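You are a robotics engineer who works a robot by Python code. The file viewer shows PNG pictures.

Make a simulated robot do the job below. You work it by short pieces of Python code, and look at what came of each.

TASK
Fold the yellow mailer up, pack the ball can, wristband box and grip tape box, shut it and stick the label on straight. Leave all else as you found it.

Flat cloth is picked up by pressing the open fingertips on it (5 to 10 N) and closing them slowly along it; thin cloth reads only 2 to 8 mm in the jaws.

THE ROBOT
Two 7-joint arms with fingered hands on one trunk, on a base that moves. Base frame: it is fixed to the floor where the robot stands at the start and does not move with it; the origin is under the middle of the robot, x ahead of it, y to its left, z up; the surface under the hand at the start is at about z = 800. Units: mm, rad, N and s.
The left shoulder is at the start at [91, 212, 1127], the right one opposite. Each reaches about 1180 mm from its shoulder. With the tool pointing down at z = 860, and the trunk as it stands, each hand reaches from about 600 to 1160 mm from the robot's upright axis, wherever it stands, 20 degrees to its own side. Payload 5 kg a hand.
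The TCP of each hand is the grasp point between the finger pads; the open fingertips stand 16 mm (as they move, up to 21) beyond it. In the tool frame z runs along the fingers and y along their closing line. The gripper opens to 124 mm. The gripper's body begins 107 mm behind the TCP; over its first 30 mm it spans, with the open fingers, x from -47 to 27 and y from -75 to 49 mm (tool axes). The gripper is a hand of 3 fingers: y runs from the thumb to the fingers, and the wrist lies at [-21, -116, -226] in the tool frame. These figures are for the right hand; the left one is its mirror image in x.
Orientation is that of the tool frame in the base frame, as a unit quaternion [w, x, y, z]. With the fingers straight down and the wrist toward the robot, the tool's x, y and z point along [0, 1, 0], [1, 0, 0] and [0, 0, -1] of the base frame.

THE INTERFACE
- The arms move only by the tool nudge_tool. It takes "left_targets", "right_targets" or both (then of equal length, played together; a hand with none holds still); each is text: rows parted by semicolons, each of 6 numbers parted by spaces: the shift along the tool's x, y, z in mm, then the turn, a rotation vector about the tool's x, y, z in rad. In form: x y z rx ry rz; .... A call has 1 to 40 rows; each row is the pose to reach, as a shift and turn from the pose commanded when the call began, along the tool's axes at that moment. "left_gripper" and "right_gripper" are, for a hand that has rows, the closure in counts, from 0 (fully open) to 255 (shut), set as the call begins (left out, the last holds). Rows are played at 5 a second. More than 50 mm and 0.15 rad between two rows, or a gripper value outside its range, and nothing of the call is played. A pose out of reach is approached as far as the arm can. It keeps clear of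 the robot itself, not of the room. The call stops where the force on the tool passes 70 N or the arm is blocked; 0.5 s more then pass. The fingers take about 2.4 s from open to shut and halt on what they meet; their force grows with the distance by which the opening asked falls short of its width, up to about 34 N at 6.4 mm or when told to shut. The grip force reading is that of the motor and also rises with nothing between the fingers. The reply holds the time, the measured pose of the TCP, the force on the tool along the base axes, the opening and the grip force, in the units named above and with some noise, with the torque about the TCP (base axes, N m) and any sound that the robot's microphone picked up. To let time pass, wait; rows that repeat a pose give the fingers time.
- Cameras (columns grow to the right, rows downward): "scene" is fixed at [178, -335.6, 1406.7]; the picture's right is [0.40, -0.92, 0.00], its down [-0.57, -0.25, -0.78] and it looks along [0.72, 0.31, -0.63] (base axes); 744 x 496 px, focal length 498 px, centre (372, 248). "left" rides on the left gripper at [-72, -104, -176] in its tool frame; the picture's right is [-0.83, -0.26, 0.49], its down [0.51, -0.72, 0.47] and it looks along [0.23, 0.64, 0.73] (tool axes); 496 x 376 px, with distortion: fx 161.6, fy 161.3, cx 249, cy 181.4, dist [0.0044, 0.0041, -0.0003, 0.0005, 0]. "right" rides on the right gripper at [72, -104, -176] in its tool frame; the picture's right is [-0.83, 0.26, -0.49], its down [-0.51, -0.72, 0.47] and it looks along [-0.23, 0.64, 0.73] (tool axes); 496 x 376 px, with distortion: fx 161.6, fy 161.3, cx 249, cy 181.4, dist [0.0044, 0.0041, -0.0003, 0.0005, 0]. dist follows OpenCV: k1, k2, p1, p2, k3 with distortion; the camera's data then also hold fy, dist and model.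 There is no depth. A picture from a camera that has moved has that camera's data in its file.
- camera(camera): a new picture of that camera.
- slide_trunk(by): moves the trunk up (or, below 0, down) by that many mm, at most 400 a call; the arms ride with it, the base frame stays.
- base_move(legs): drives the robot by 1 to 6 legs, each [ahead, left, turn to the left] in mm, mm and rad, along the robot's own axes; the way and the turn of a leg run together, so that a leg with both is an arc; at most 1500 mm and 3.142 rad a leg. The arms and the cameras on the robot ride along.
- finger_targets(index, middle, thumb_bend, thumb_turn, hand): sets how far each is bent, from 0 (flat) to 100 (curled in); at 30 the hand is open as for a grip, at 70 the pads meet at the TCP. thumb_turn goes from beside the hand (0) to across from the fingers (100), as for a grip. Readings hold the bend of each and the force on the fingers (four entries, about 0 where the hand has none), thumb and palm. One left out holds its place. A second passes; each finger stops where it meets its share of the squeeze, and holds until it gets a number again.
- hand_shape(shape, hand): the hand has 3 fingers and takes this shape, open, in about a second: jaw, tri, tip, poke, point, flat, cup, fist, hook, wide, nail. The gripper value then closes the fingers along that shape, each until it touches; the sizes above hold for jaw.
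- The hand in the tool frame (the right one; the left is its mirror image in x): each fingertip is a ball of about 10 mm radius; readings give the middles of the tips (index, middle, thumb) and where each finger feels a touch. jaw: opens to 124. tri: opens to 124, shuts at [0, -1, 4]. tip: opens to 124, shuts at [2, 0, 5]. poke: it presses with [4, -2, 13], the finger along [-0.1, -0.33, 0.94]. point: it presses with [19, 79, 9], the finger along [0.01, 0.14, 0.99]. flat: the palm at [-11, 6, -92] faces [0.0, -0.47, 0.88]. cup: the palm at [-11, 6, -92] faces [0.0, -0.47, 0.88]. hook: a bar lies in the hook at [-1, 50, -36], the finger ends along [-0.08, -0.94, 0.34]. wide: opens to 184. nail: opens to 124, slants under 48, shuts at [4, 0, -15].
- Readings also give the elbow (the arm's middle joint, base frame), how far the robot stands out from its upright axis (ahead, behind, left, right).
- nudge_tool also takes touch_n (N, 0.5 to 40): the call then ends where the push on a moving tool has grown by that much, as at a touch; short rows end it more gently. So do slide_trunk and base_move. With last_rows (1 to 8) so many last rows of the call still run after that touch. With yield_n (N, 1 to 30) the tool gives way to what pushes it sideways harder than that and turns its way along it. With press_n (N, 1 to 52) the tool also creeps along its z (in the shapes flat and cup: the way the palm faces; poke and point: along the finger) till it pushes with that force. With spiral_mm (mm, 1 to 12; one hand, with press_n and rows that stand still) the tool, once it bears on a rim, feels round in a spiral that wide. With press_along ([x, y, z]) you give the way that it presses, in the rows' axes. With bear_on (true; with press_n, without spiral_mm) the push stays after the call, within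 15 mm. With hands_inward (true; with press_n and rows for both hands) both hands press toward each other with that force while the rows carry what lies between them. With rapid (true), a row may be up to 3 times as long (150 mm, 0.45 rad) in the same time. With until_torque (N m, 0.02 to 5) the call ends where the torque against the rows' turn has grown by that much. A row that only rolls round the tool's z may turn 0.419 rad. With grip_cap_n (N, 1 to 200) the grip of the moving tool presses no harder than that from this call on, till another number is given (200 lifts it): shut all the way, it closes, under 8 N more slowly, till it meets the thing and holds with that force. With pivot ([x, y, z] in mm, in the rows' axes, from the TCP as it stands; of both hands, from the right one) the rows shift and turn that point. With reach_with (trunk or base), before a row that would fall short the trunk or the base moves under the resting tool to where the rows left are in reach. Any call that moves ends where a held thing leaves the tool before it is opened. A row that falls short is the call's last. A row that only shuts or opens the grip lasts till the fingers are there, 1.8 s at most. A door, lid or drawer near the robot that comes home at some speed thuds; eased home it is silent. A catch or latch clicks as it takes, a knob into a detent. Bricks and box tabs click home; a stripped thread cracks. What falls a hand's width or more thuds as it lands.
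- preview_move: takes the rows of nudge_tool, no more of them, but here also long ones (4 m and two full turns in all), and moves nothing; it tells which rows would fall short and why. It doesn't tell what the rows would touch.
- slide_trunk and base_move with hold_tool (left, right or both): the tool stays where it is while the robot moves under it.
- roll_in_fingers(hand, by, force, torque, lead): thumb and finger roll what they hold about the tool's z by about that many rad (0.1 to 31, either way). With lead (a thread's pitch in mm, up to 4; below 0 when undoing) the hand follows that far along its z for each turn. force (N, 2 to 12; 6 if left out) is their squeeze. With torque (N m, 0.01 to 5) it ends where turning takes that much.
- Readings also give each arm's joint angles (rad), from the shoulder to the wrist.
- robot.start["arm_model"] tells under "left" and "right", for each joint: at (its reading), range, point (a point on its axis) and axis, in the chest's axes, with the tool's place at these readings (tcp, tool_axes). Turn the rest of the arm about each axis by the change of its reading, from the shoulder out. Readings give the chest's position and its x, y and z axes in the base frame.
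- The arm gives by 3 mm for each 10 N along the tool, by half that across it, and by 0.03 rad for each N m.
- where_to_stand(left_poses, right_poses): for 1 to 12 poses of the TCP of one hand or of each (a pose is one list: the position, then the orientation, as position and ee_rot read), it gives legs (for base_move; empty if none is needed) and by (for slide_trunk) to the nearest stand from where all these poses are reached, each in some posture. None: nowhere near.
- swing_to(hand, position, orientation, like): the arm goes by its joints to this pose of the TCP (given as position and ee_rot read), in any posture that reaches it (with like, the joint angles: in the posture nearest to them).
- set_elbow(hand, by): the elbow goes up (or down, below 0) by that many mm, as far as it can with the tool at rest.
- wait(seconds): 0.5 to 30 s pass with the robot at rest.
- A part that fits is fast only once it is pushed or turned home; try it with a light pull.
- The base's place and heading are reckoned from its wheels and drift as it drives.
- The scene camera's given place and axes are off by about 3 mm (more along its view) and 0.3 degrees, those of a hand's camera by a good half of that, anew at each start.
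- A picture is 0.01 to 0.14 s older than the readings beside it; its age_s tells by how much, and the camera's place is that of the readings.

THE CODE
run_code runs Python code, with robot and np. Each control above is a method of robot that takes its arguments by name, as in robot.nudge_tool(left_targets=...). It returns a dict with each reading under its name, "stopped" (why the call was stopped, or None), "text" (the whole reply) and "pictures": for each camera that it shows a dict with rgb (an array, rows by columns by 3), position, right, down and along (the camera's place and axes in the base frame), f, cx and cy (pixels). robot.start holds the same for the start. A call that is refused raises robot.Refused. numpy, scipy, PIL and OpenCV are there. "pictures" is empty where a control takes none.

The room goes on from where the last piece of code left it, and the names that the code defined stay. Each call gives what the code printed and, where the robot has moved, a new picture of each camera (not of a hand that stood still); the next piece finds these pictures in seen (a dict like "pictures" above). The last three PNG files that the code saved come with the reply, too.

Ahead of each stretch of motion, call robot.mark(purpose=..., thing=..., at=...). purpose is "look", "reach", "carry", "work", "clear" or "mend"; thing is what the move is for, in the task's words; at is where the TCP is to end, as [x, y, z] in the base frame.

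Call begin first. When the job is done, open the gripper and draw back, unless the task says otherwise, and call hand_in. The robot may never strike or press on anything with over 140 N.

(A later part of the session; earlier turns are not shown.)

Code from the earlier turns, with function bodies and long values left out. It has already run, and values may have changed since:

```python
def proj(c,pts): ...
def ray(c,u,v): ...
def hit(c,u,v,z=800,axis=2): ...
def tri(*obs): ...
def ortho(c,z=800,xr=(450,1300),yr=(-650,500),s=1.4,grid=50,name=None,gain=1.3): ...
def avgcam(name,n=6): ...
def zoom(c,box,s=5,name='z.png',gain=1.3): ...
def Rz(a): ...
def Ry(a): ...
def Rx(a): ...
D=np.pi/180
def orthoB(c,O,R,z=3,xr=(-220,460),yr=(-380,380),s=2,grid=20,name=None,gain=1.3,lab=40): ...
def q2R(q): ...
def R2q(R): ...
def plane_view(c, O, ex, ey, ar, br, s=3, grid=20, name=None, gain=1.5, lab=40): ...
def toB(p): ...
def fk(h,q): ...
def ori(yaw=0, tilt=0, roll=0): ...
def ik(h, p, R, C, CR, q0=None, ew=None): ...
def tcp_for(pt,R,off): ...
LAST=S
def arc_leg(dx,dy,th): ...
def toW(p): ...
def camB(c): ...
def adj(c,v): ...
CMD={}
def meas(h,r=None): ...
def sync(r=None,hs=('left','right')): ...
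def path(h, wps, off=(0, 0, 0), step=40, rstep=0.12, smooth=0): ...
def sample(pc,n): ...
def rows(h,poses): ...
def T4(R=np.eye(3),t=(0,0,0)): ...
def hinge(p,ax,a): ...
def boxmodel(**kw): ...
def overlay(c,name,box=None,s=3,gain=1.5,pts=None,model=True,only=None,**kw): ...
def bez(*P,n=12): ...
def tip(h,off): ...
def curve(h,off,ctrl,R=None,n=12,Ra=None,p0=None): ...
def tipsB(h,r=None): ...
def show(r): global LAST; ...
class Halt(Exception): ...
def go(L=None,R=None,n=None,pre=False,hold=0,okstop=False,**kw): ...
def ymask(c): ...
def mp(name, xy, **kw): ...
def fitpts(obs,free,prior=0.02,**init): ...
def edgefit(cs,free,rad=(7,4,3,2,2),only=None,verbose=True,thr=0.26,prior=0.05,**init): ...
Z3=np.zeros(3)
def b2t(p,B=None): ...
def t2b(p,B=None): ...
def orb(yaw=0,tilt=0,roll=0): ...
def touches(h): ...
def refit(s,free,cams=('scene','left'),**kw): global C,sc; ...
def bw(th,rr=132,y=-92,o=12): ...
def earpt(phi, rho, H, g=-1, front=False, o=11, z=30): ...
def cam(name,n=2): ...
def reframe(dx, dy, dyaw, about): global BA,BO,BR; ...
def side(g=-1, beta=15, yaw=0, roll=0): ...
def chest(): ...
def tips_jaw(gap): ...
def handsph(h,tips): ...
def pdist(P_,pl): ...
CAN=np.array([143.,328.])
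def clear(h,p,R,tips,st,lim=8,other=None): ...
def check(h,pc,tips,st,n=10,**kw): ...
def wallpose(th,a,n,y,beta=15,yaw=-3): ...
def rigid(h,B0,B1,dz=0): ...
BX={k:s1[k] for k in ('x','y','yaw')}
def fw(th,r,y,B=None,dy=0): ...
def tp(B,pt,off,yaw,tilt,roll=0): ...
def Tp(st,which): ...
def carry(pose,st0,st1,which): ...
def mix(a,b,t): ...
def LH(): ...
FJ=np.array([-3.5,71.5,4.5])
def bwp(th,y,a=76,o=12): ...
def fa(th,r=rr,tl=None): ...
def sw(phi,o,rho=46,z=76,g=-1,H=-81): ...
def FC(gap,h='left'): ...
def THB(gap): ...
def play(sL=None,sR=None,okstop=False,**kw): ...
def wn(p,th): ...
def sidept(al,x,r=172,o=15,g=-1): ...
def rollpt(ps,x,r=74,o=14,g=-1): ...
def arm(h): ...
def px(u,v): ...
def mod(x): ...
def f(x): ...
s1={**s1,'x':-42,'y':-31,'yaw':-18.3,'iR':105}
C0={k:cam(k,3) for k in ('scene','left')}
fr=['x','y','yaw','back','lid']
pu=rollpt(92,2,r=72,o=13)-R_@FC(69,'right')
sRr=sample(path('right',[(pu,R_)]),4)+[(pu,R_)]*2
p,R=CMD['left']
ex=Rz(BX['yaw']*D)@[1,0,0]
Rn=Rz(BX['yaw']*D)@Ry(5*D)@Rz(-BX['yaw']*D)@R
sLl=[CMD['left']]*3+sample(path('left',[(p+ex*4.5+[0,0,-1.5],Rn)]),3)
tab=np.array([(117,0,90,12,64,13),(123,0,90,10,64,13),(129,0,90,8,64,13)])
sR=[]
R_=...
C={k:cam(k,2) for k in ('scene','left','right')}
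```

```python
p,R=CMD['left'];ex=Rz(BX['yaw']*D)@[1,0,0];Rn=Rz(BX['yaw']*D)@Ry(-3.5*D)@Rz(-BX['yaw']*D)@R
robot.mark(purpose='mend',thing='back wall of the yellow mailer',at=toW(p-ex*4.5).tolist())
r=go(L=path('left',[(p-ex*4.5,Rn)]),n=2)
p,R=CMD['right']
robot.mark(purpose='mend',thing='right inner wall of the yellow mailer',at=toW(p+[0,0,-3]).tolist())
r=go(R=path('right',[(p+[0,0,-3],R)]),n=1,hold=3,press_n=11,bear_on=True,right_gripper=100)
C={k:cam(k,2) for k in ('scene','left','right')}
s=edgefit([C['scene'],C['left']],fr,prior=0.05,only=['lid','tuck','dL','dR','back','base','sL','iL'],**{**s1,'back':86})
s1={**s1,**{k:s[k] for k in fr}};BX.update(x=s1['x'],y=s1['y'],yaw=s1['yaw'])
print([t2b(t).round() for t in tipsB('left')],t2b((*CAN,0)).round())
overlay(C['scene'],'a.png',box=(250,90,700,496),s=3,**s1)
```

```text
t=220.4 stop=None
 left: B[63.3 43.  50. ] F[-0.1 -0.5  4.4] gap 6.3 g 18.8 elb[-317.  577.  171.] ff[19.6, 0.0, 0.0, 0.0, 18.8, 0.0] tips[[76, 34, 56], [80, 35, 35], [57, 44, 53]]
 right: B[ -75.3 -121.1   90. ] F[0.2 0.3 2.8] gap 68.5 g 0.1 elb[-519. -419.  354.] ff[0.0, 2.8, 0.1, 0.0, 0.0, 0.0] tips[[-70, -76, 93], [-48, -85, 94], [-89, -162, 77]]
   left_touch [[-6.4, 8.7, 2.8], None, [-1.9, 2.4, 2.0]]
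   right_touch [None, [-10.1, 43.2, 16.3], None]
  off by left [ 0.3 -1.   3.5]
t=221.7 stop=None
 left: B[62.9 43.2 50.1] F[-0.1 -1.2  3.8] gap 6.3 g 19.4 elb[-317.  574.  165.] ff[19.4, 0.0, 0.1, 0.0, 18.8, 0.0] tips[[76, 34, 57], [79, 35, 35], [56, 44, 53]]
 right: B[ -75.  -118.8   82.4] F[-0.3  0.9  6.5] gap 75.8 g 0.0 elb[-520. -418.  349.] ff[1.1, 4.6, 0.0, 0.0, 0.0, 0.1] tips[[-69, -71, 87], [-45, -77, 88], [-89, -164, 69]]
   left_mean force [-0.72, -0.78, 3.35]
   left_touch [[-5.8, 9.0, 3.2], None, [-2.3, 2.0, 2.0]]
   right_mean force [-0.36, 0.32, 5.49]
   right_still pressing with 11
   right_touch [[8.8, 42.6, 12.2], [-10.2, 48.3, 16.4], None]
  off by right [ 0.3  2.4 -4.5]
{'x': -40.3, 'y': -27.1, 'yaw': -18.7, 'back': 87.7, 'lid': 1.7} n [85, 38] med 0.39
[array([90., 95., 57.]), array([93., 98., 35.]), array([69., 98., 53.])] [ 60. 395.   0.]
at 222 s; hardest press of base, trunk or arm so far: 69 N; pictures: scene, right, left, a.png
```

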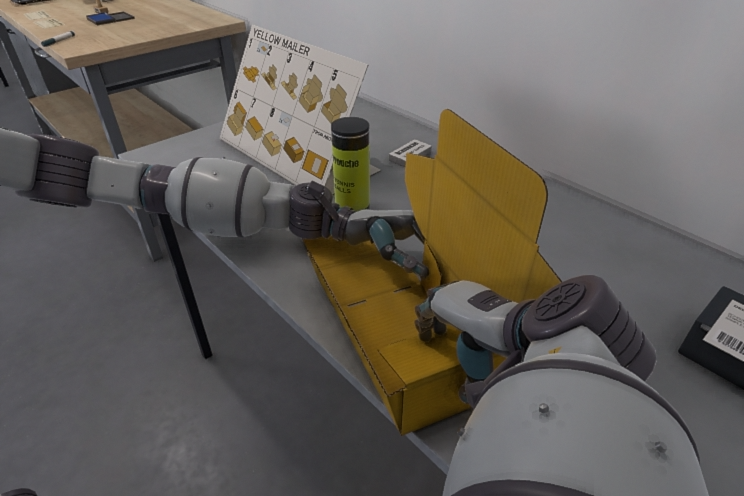

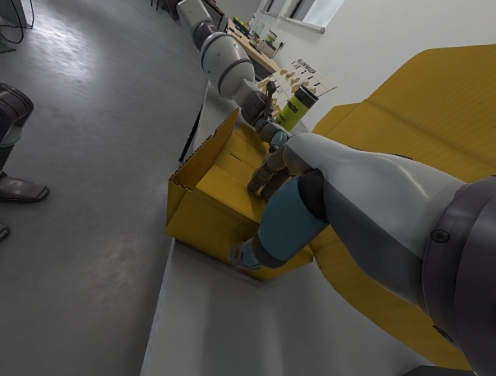

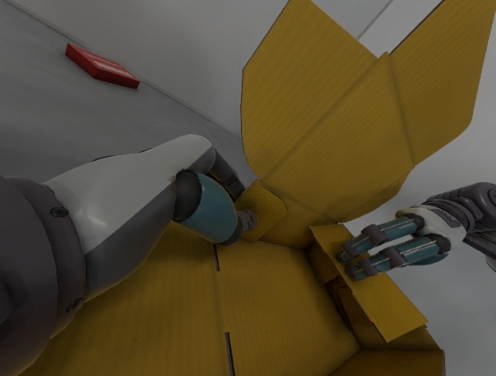

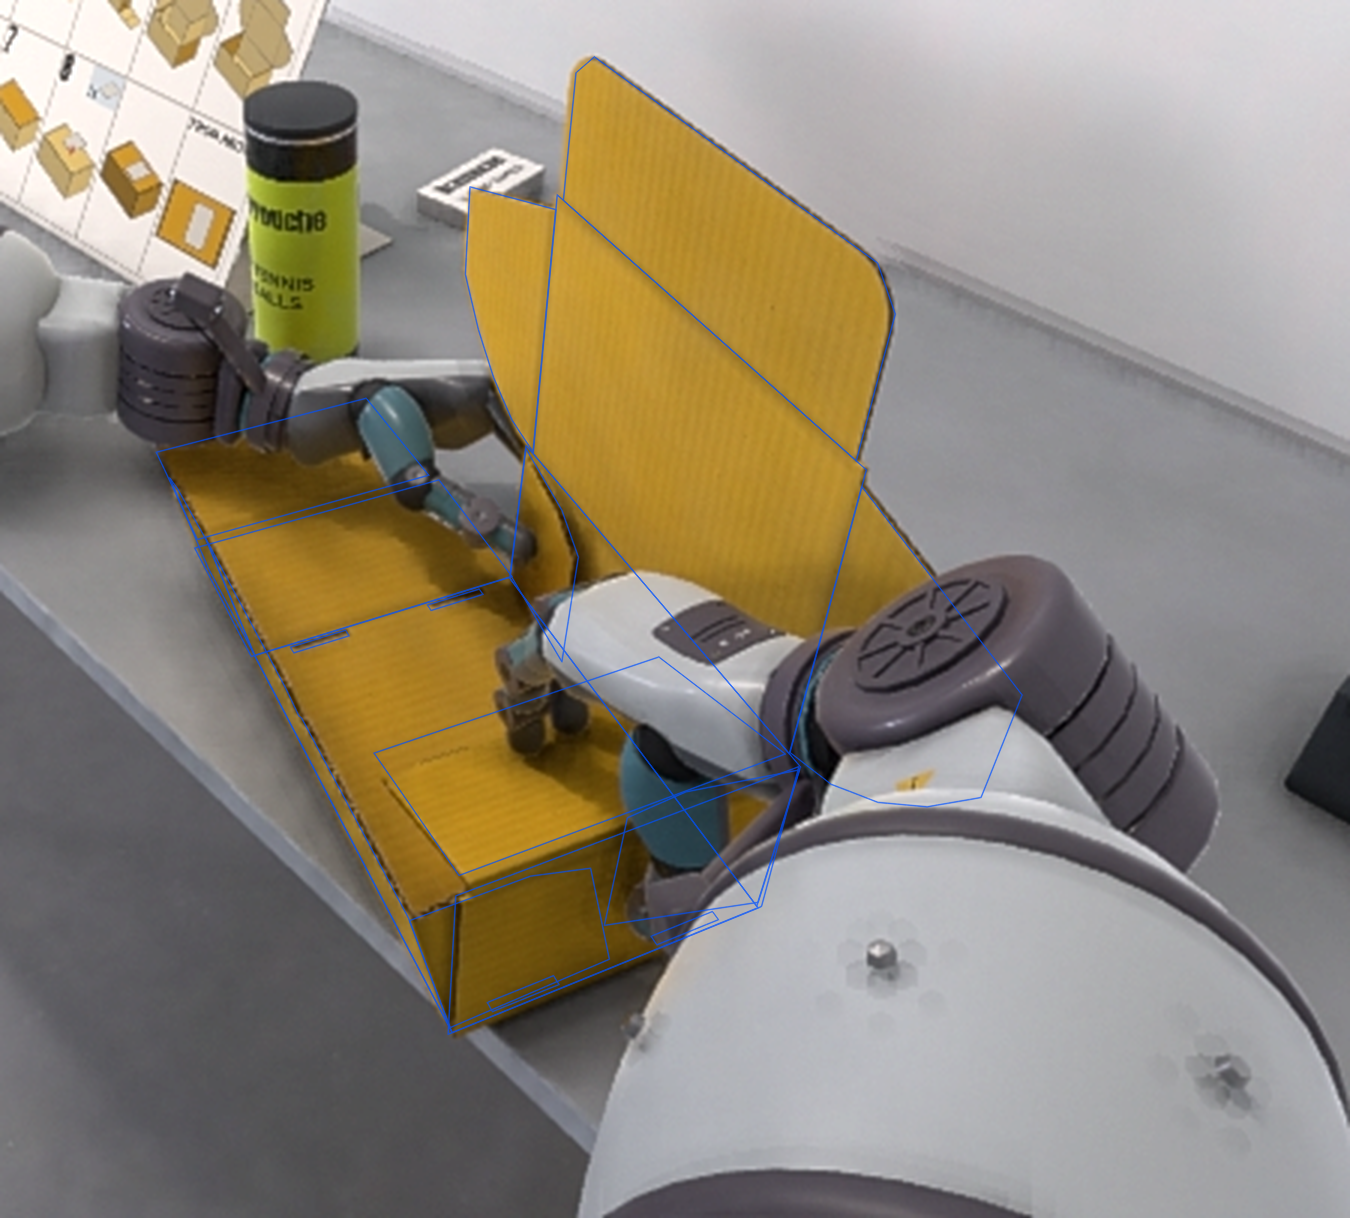

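```python
r=robot.wait(seconds=0.5);show(r);print([t2b(t).round() for t in tipsB('right')])
C={k:cam(k,2) for k in ('scene','left','right')}
overlay(C['right'],'c.png',box=(150,150,260,250),s=9,model=False,gain=2);overlay(C['left'],'b.png',box=(280,190,470,360),s=6,model=False,gain=2.2);overlay(C['scene'],'a.png',box=(360,320,470,440),s=9,model=False,gain=2)
```

```text
t=222.2 stop=None
 left: B[62.8 43.2 50.1] F[ 0.1 -1.   4.4] gap 6.3 g 19.2 elb[-317.  574.  165.] ff[19.5, 0.0, 0.0, 0.0, 18.7, 0.0] tips[[76, 34, 57], [79, 35, 35], [56, 44, 53]]
 right: B[ -75.  -117.5   81.6] F[-0.1  0.8  7.5] gap 75.3 g 0.0 elb[-517. -414.  353.] ff[0.5, 7.0, 0.0, 0.1, 0.1, 0.0] tips[[-69, -70, 86], [-45, -77, 87], [-89, -162, 68]]
   left_mean force [-0.4, -0.45, 3.26]
   left_touch [[-5.8, 8.8, 3.4], None, [-1.5, 1.5, 2.1]]
   right_mean force [-0.17, 0.32, 7.07]
   right_still pressing with 11
   right_touch [[9.9, 42.2, 12.7], [-11.9, 47.3, 16.3], None]
[array([-13., -50.,  86.]), array([ 12., -49.,  87.]), array([  -3., -144.,   68.])]
at 222 s; hardest press of base, trunk or arm so far: 69 N; pictures: scene, c.png, b.png, a.png
```

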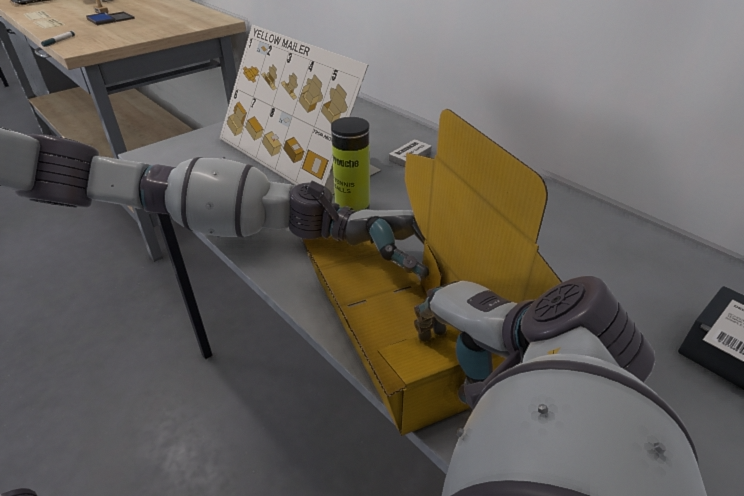

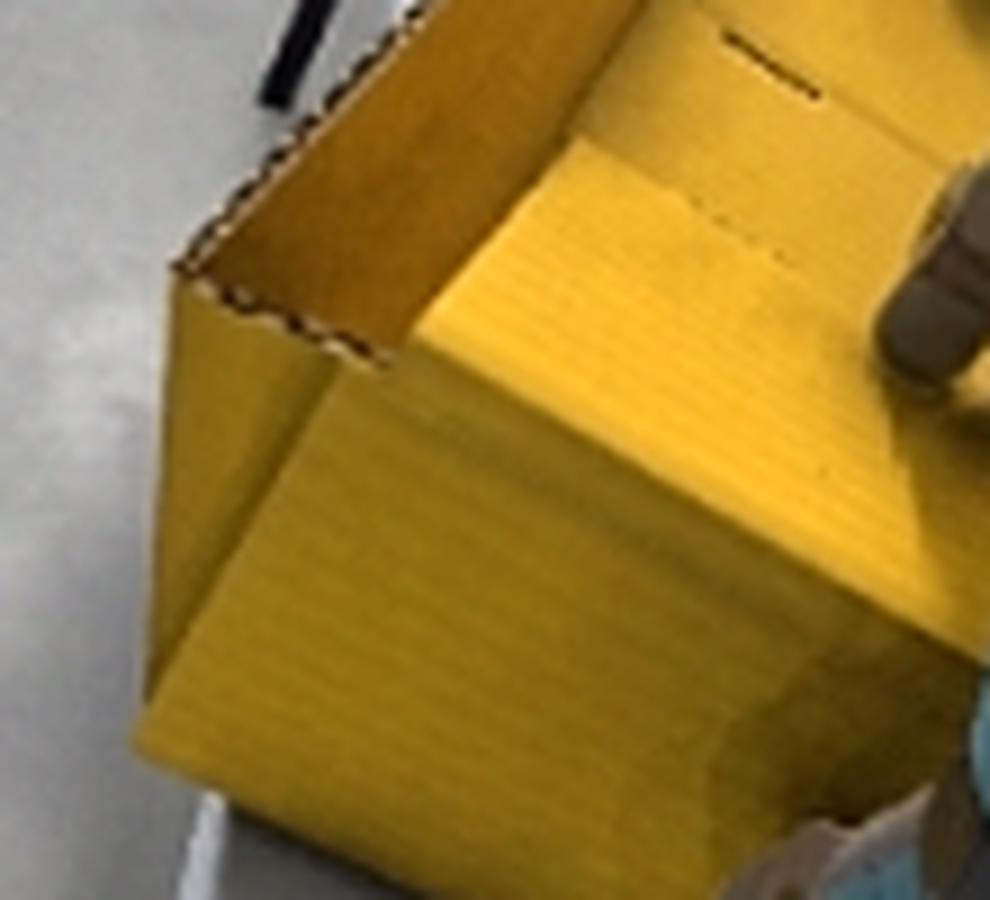

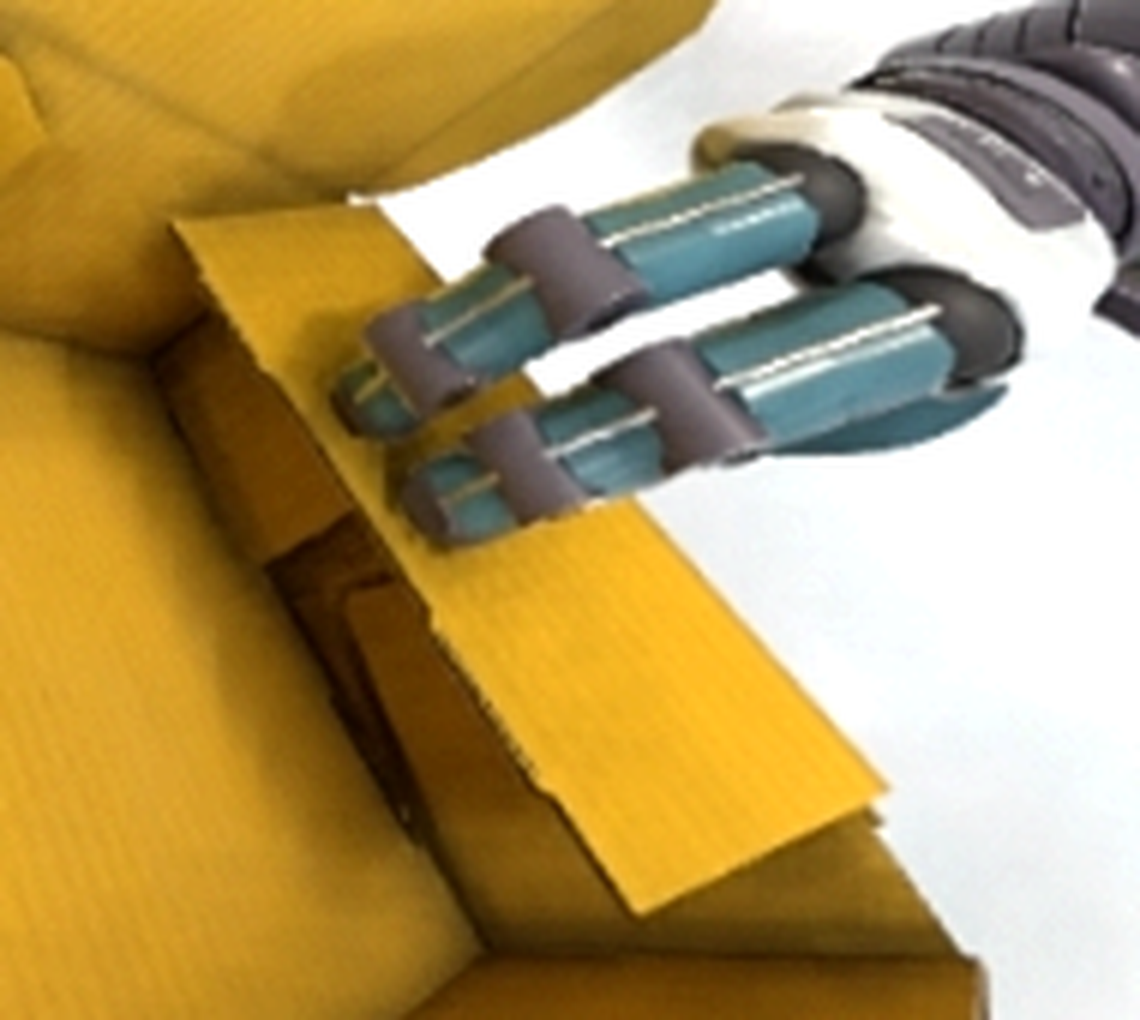

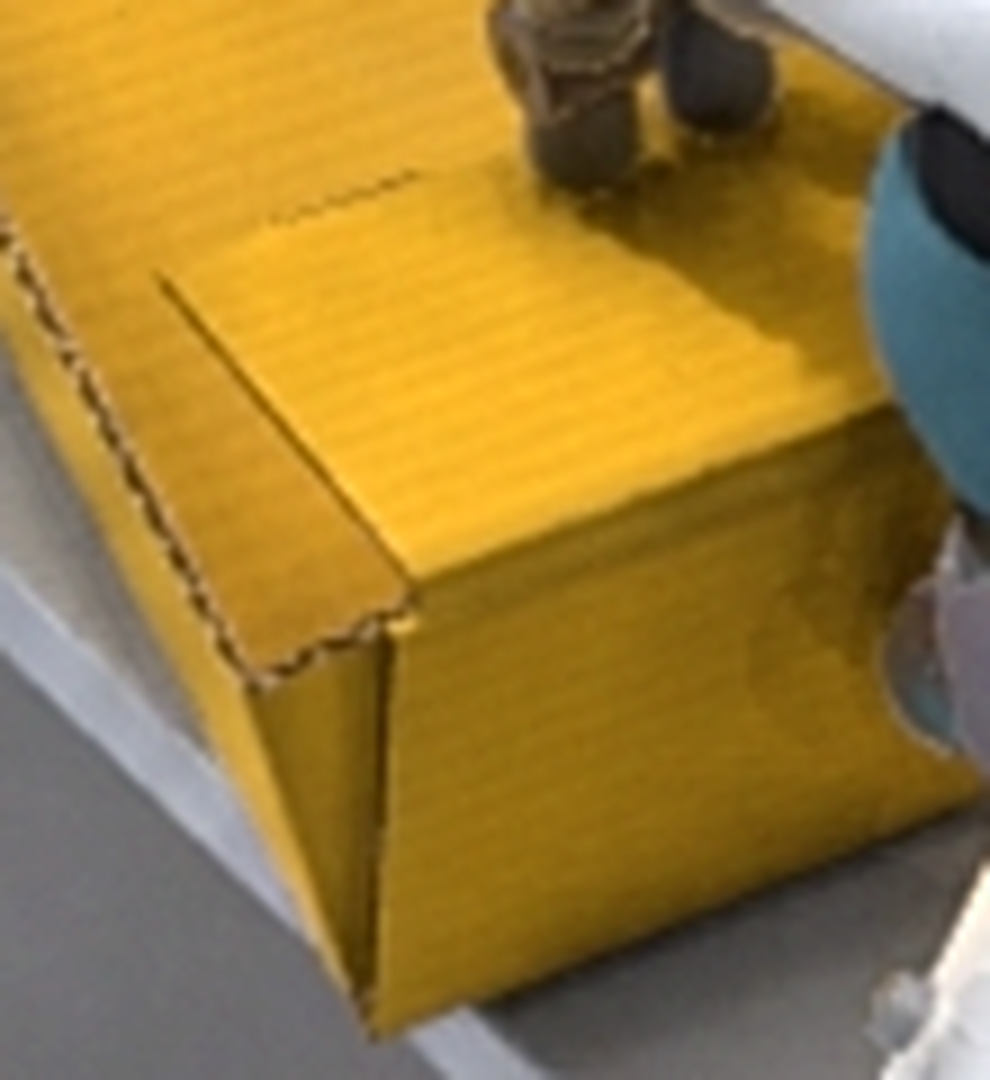

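```python
for i in range(4):
    r=robot.wait(seconds=0.5);print(r['clock'],t2b(tipsB('right',r)[1]).round(1),r['right_mean force'],r['right_finger forces'])
show(r)
C={k:cam(k,2) for k in ('scene','left','right')}
overlay(C['right'],'c.png',box=(150,150,260,250),s=9,model=False,gain=2);overlay(C['left'],'b.png',box=(280,190,470,360),s=6,model=False,gain=2.2)
```

```text
222.7 [ 12.6 -48.8  85.9] [0.26, 0.62, 9.59] [0.7, 8.6, 0.0, 0.0, 0.1, 0.0]
223.2 [ 12.2 -48.5  85.4] [-0.02, 1.07, 10.58] [0.5, 9.8, 0.0, 0.0, 0.0, 0.1]
223.8 [ 12.2 -48.5  85.3] [-0.9, 1.35, 11.31] [0.5, 9.7, 0.1, 0.0, 0.0, 0.1]
224.3 [ 11.9 -49.3  84.6] [-0.47, 1.04, 10.33] [1.4, 8.5, 0.1, 0.0, 0.1, 0.0]
t=224.3 stop=None
 left: B[62.7 43.2 50.1] F[-0.2 -0.6  3.1] gap 6.3 g 19.3 elb[-317.  574.  165.] ff[19.5, 0.1, 0.1, 0.0, 18.5, 0.0] tips[[76, 34, 57], [79, 35, 35], [56, 44, 53]]
 right: B[ -74.  -118.3   79.5] F[ 0.4  1.1 10.2] gap 76.9 g 0.0 elb[-516. -415.  352.] ff[1.4, 8.5, 0.1, 0.0, 0.1, 0.0] tips[[-67, -71, 83], [-45, -78, 85], [-88, -163, 65]]
   left_mean force [-0.33, -0.79, 2.73]
   left_touch [[-5.7, 8.6, 3.7], None, [-2.5, 1.8, 2.4]]
   right_mean force [-0.47, 1.04, 10.33]
   right_still pressing with 11
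   right_touch [[9.2, 42.9, 11.6], [-9.2, 46.8, 15.5], None]
at 224 s; hardest press of base, trunk or arm so far: 69 N; pictures: scene, c.png, b.png
```

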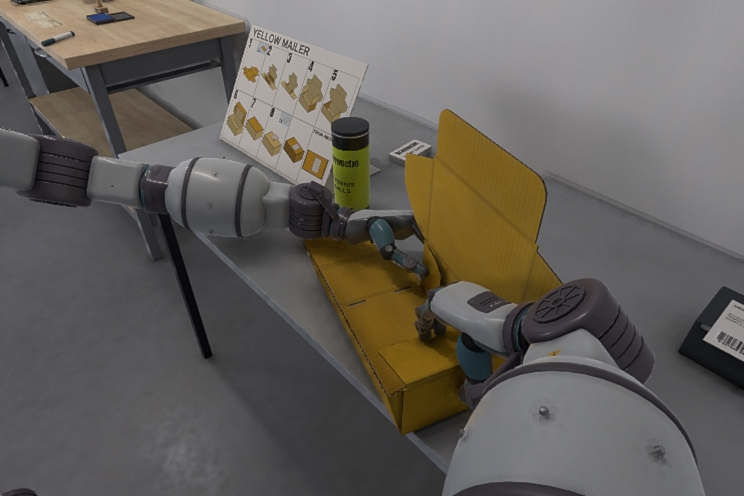

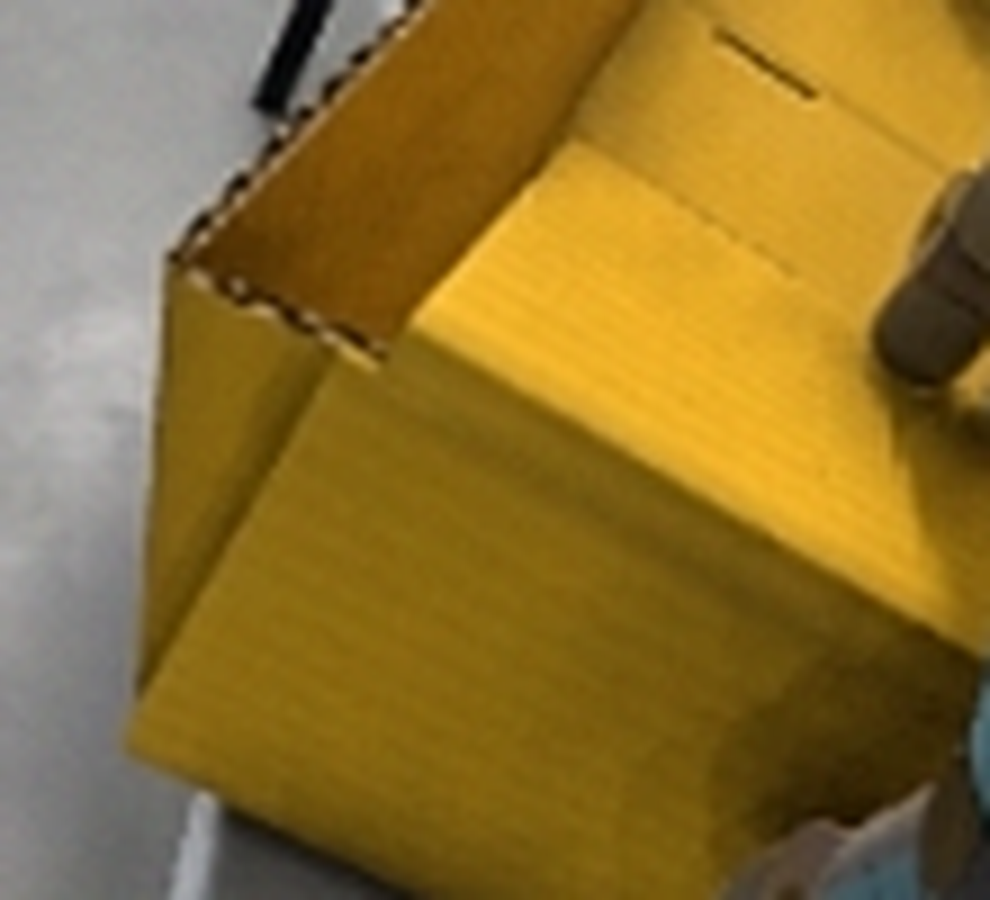

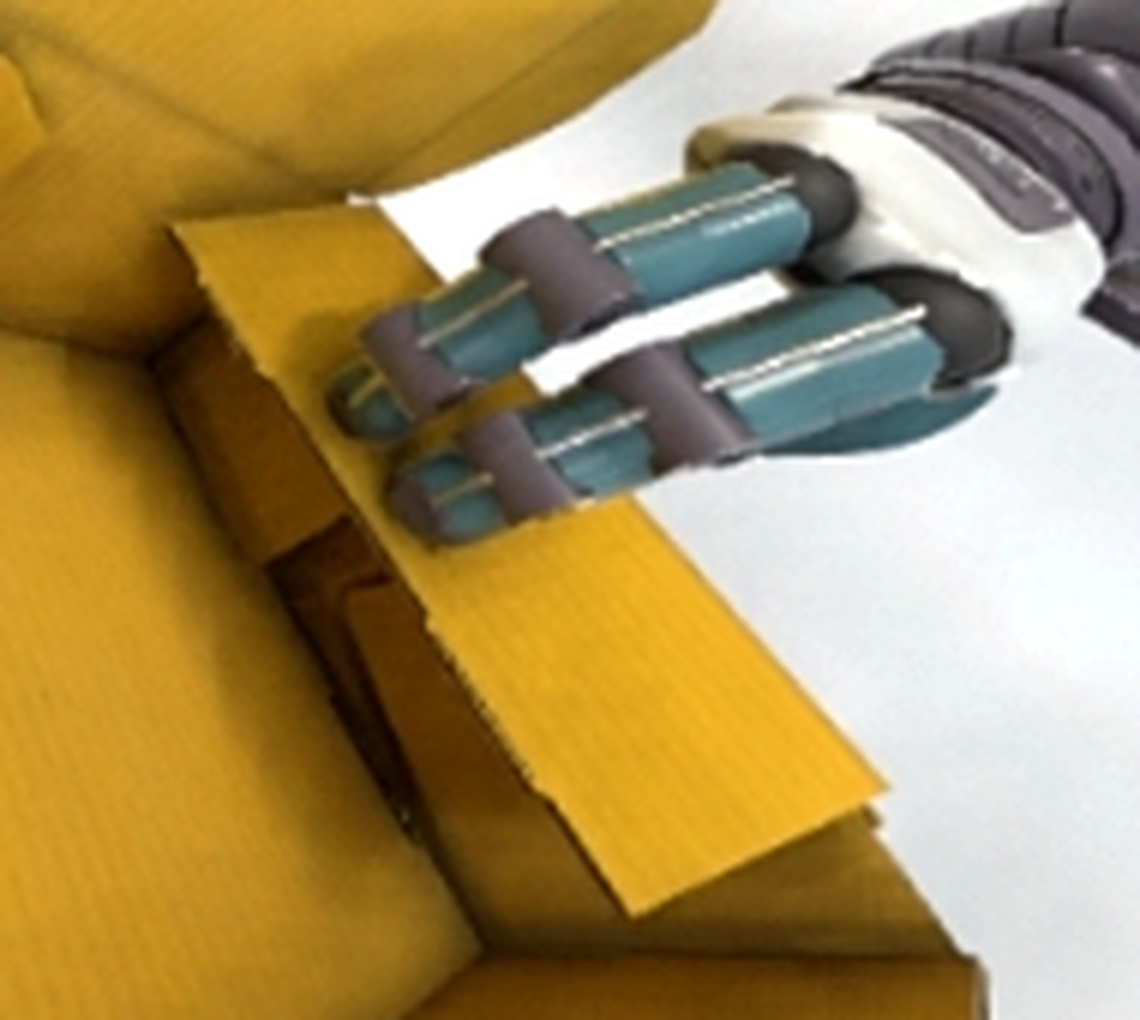

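```python
s1={**s1,'x':-41,'y':-28.5,'yaw':-18.6,'back':88,'front':77,'iR':120,'eBL':104};BX.update(x=s1['x'],y=s1['y'],yaw=s1['yaw'])
def RH(): return (*meas('right'),np.array(LAST['right_fingertips']))
sync(None,['left']);pL,RL=CMD['left'];print(t2b(pL).round())
FJL=FJ*[-1,1,1]
def lean(pt,R_,d=13):
    M=Ry(-d*D);q=t2b(pt)-[-81,0,1.5];Rb_=Rz(BX['yaw']*D)
    return b2t(M@q+[-81,0,1.5]),Rb_@M@Rb_.T@R_
R1=side(1,18,4,0)
w1=[(b2t((76,104,53)),RL),(b2t((68,128,56)),side(1,17,3,-2)),(b2t((58,160,62)),R1)]
sv=CMD['left']
for i,(p_,R_) in enumerate(sample(path('left',w1),7)):
    print(i,t2b(p_).round(),[o for o in clear('left',p_,R_,tips_jaw(6+10.4*(i+1)),{**s1,'eBL':max(104,165-i*12)},lim=40) if o.startswith('can') or int(o.split()[-1])<8])
CMD['left']=w1[-1]
pt,R3=lean(b2t((-114,184,78)),orb(-45,4));pe=pt-R3@FJL
w2=curve('left',Z3,[b2t((35,240,85)),b2t((-120,310,135)),pe+Rz(BX['yaw']*D)@[-25,20,14],pe],R3,n=14)
pl=path('left',w2,step=42,rstep=0.14);n=int(np.ceil(pl[1][-1]))
for i,(p_,R_) in enumerate(sample(pl,n)):
    print(i,t2b(p_).round(),[o for o in clear('left',p_,R_,tips_jaw(min(124,85+10*i)),s1,lim=40,other=RH()) if o.startswith(('can','other')) or int(o.split()[-1])<10])
CMD['left']=sv
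spec=[(10,24,4),(30,19,4),(50,17,4),(70,20,2),(90,23,0),(110,26,-2),(130,28,-4),(148,28,-5),(165,27,-5)]
wE=[lean(sw(f,o,g=1),orb(-45,tl)) for f,o,tl in spec]
for (p_,R_),sp in zip(wE,spec): print(sp[0],clear('left',p_-R_@FJL,R_,tips_jaw(124),{**s1,'eFL':sp[0]},lim=8,other=RH()))
go(L=path('left',w1+w2+[(p_-R_@FJL,R_) for p_,R_ in wE],step=60,rstep=0.2),pre=True)
```

```text
[ 75. 101.  50.]
0 [ 74. 109.  54.] ['back:idxT -2', 'eBL:idx 4']
1 [ 72. 117.  55.] ['back:idxT 1', 'eBL:idx 5', 'can:wrist 38']
2 [ 69. 125.  56.] ['back:idxT 3', 'eBL:midT 5', 'can:wrist 36']
3 [ 66. 134.  57.] ['back:idxT 6', 'eBL:idxT 6', 'can:wrist 36']
4 [ 63. 143.  59.] ['can:wrist 36']
5 [ 61. 151.  60.] ['can:wrist 37']
6 [ 58. 160.  62.] ['can:wrist 39']
0 [ 47. 183.  69.] ['can:ring 33']
1 [ 31. 203.  77.] ['can:palm 28']
2 [ 12. 219.  83.] ['can:palm 27']
3 [ -9. 234.  89.] ['can:palm 30']
4 [-32. 245.  93.] []
5 [-57. 255.  96.] []
6 [-82. 261.  97.] []
7 [-108.  265.   96.] []
8 [-134.  265.   92.] []
9 [-159.  260.   84.] []
10 [-179.  250.   72.] ['eFL:midT 9']
11 [-182.  232.   56.] ['eFL:mid 7']
10 ['eFL:mid -2']
30 ['eFL:mid -3']
50 ['eFL:mid -1']
70 ['eFL:idx -1']
90 ['eFL:idx -2']
110 ['eFL:idx -2']
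130 ['eFL:idx -0']
148 ['eFL:idx 1']
165 ['eFL:idx 2']
12 every row is in reach
at 224 s; hardest press of base, trunk or arm so far: 69 N; pictures: scene
```

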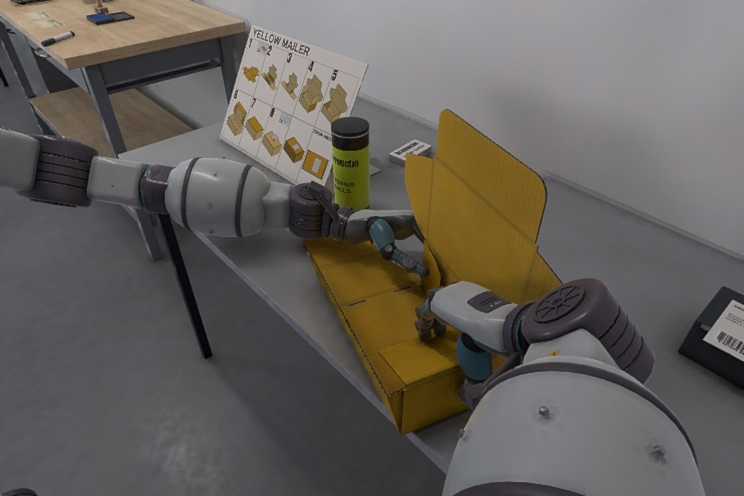

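```python
sL=[CMD['left']]+sample(path('left',w1),6)
CMD['left']=w1[-1];sL+=sample(path('left',w2,step=42,rstep=0.14),12);CMD['left']=sv
robot.mark(purpose='reach',thing='left front ear of the yellow mailer',at=toW(pe).tolist())
r=play(sL,None,left_gripper=0)
C={k:cam(k,2) for k in ('scene','left','right')}
s=edgefit([C['scene'],C['left']],['x','y','yaw','back','lid','front','eBL'],prior=0.05,**{**s1})
overlay(C['scene'],'a.png',box=(250,90,700,496),s=3,**s);overlay(C['left'],'b.png',s=2,**s)
```

```text
t=234.2 stop=None
 left: B[-141.   251.2   57.8] F[-0.2 -0.1  0.4] gap 119.4 g 0.0 elb[-354.  800.  365.] ff[0.0, 0.1, 0.0, 0.0, 0.1, 0.0] tips[[-118, 185, 69], [-97, 194, 72], [-170, 315, 40]]
 right: B[ -73.6 -119.    81.4] F[-0.4  2.  11. ] gap 75.3 g 0.1 elb[-520. -418.  352.] ff[0.1, 10.5, 0.0, 0.1, 0.1, 0.1] tips[[-68, -70, 87], [-44, -78, 86], [-88, -164, 67]]
   right_still pressing with 11
   right_touch [None, [-10.5, 45.2, 16.5], None]
{'x': -41.7, 'y': -30.1, 'yaw': -18.7, 'back': 80.1, 'lid': 25.4, 'front': 73.6, 'eBL': 115.1} n [155, 91] med 0.47
at 234 s; hardest press of base, trunk or arm so far: 69 N; pictures: scene, left, a.png, b.png
```

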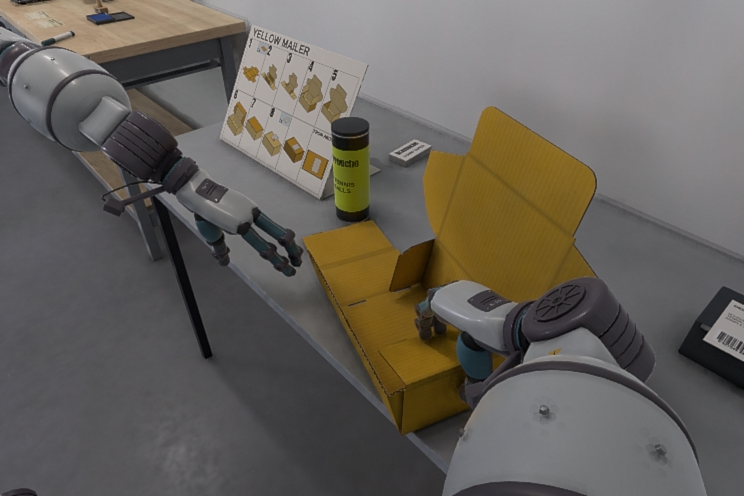

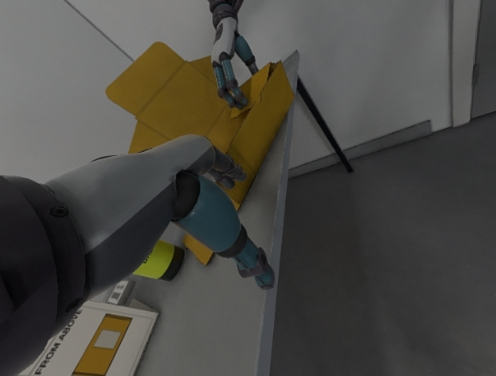

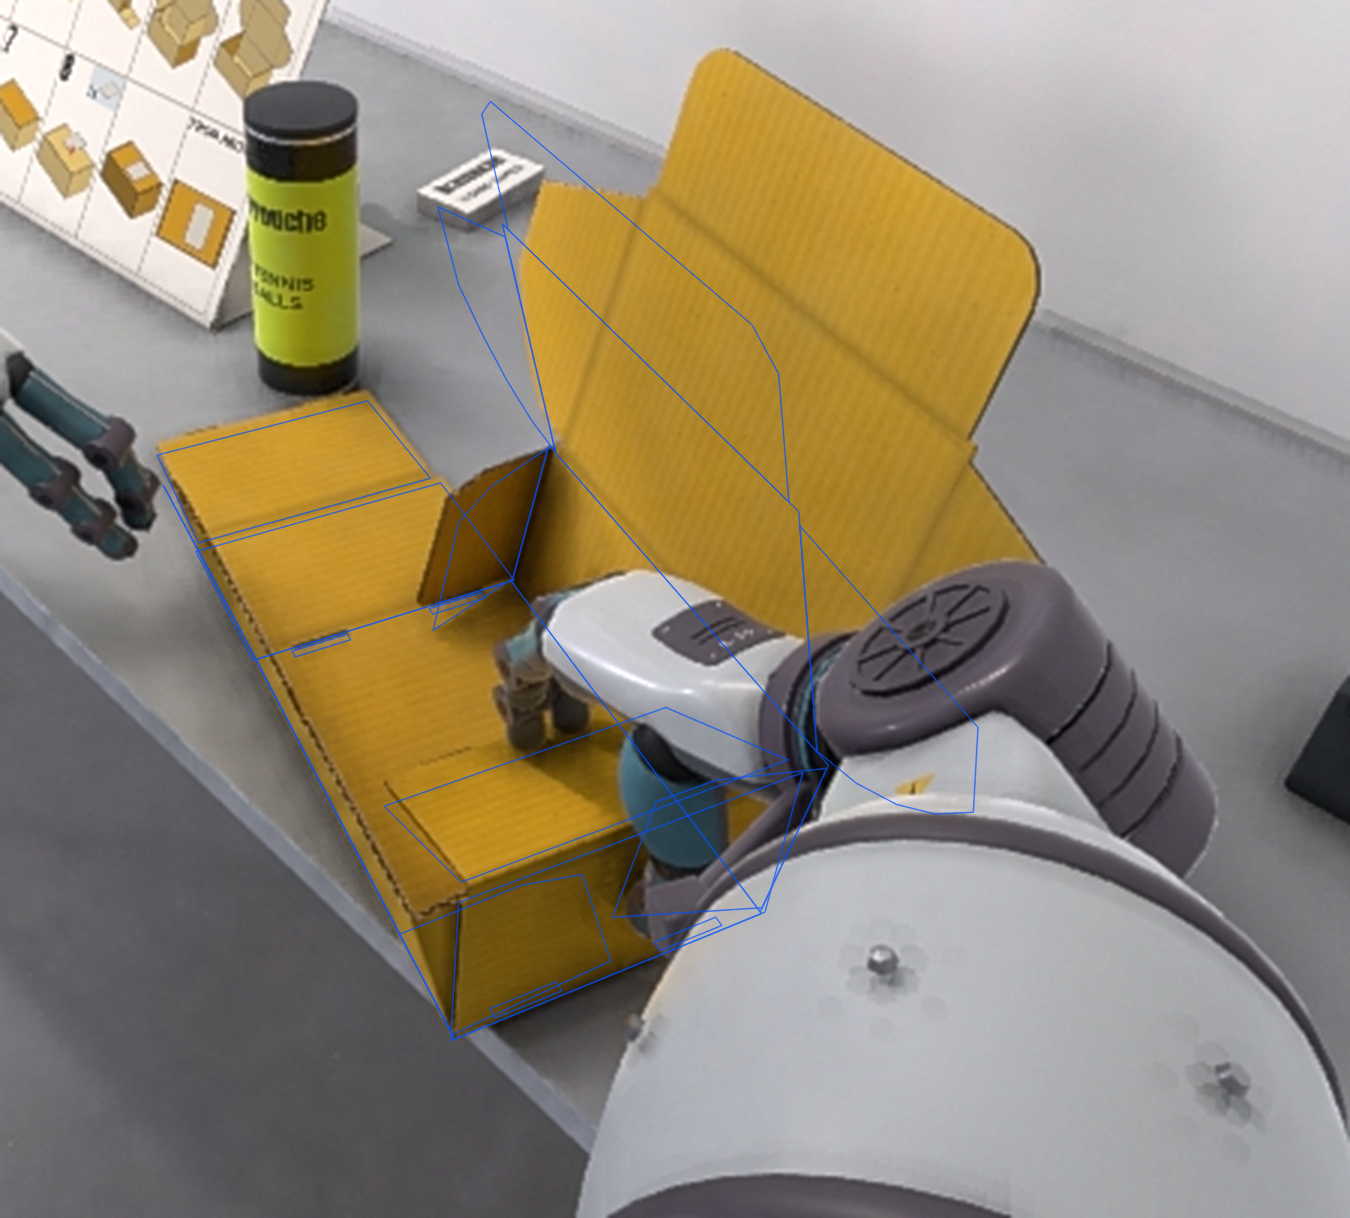

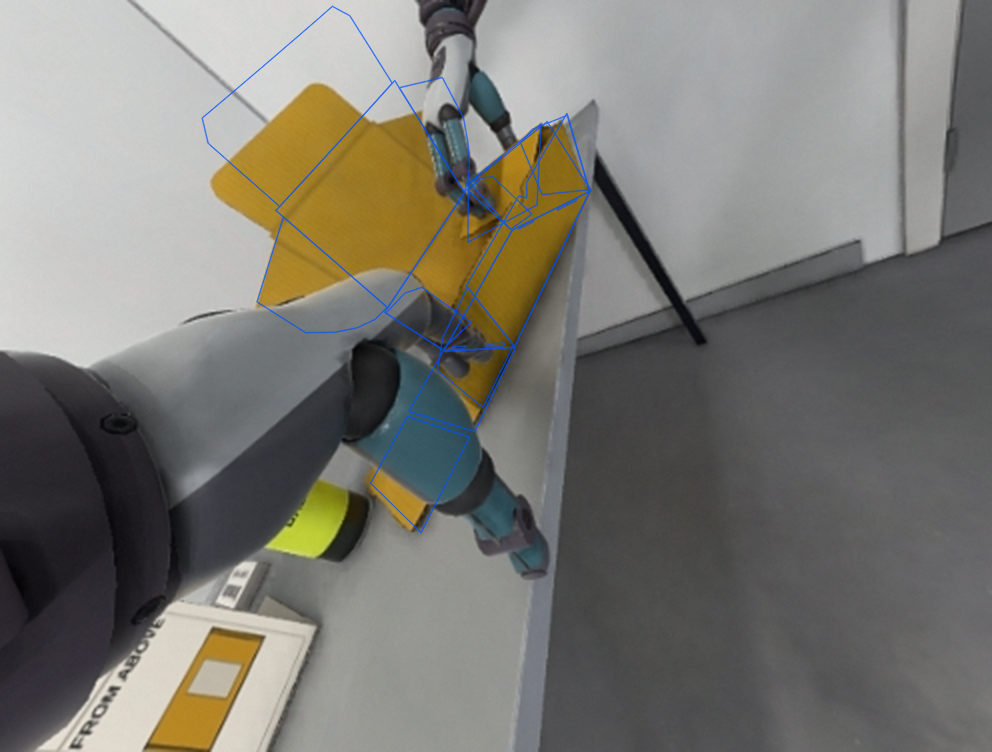

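```python
s=edgefit([C['scene'],C['left']],['x','y','yaw','back','lid','tuck','front','eBL'],rad=(5,3,2,2),prior=0.05,**{**s1,'back':76,'lid':0,'front':80,'eBL':90})
s1=s;BX.update(x=s1['x'],y=s1['y'],yaw=s1['yaw'])
ln=11
wE=[lean(sw(f,o,g=1,z=75),orb(-45,tl+2),ln) for f,o,tl in spec]
robot.mark(purpose='work',thing='left front ear of the yellow mailer',at=toW(wE[-1][0]-wE[-1][1]@FJL).tolist())
r=go(L=path('left',wE,FJL,step=18))
print([t2b(t).round() for t in tipsB('left')],[t2b(t).round() for t in touches('left') if t])
C={k:cam(k,2) for k in ('scene','left','right')}
overlay(C['scene'],'a.png',box=(270,190,480,400),s=5,only=['front','eFL'],**{**s1,'eFL':165,'front':79});overlay(C['right'],'c.png',box=(170,60,330,220),s=6,only=['front','eFL'],**{**s1,'eFL':165,'front':79})
```

```text
{'x': -41.2, 'y': -29.2, 'yaw': -18.6, 'back': 75.9, 'lid': 1.1, 'tuck': 0.8, 'front': 73.5, 'eBL': 104.6} n [183, 122] med 0.48
t=236.4 stop=None
 left: B[-101.1  145.9   82.5] F[-0.2 30.2  6.3] gap 117.6 g 0.0 elb[-255.  688.  390.] ff[30.4, 0.0, 0.1, 0.0, 0.0, 0.0] tips[[-76, 93, 81], [-53, 89, 87], [-134, 210, 73]]
 right: B[ -75.  -130.3   76.4] F[ -2.4 -26.9   6.3] gap 82.6 g 10.4 elb[-519. -414.  354.] ff[0.9, 0.6, 0.1, 0.0, 27.4, 0.0] tips[[-71, -86, 78], [-48, -94, 78], [-88, -191, 64]]
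   left_touch [[-10.5, 61.4, -11.5], None, None]
   right_still pressing with 11
   right_touch [[8.8, 37.9, 11.9], [-15.0, 37.7, 11.3], [-6.0, -54.9, 3.3]]
  off by left [ 1.9 10.3  3.6]
[array([-72., 105.,  81.]), array([-49., 108.,  87.]), array([-164.,  197.,   73.])] [array([-78.,  96.,  98.])]
at 237 s; hardest press of base, trunk or arm so far: 69 N; pictures: scene, right, left, a.png, c.png
```

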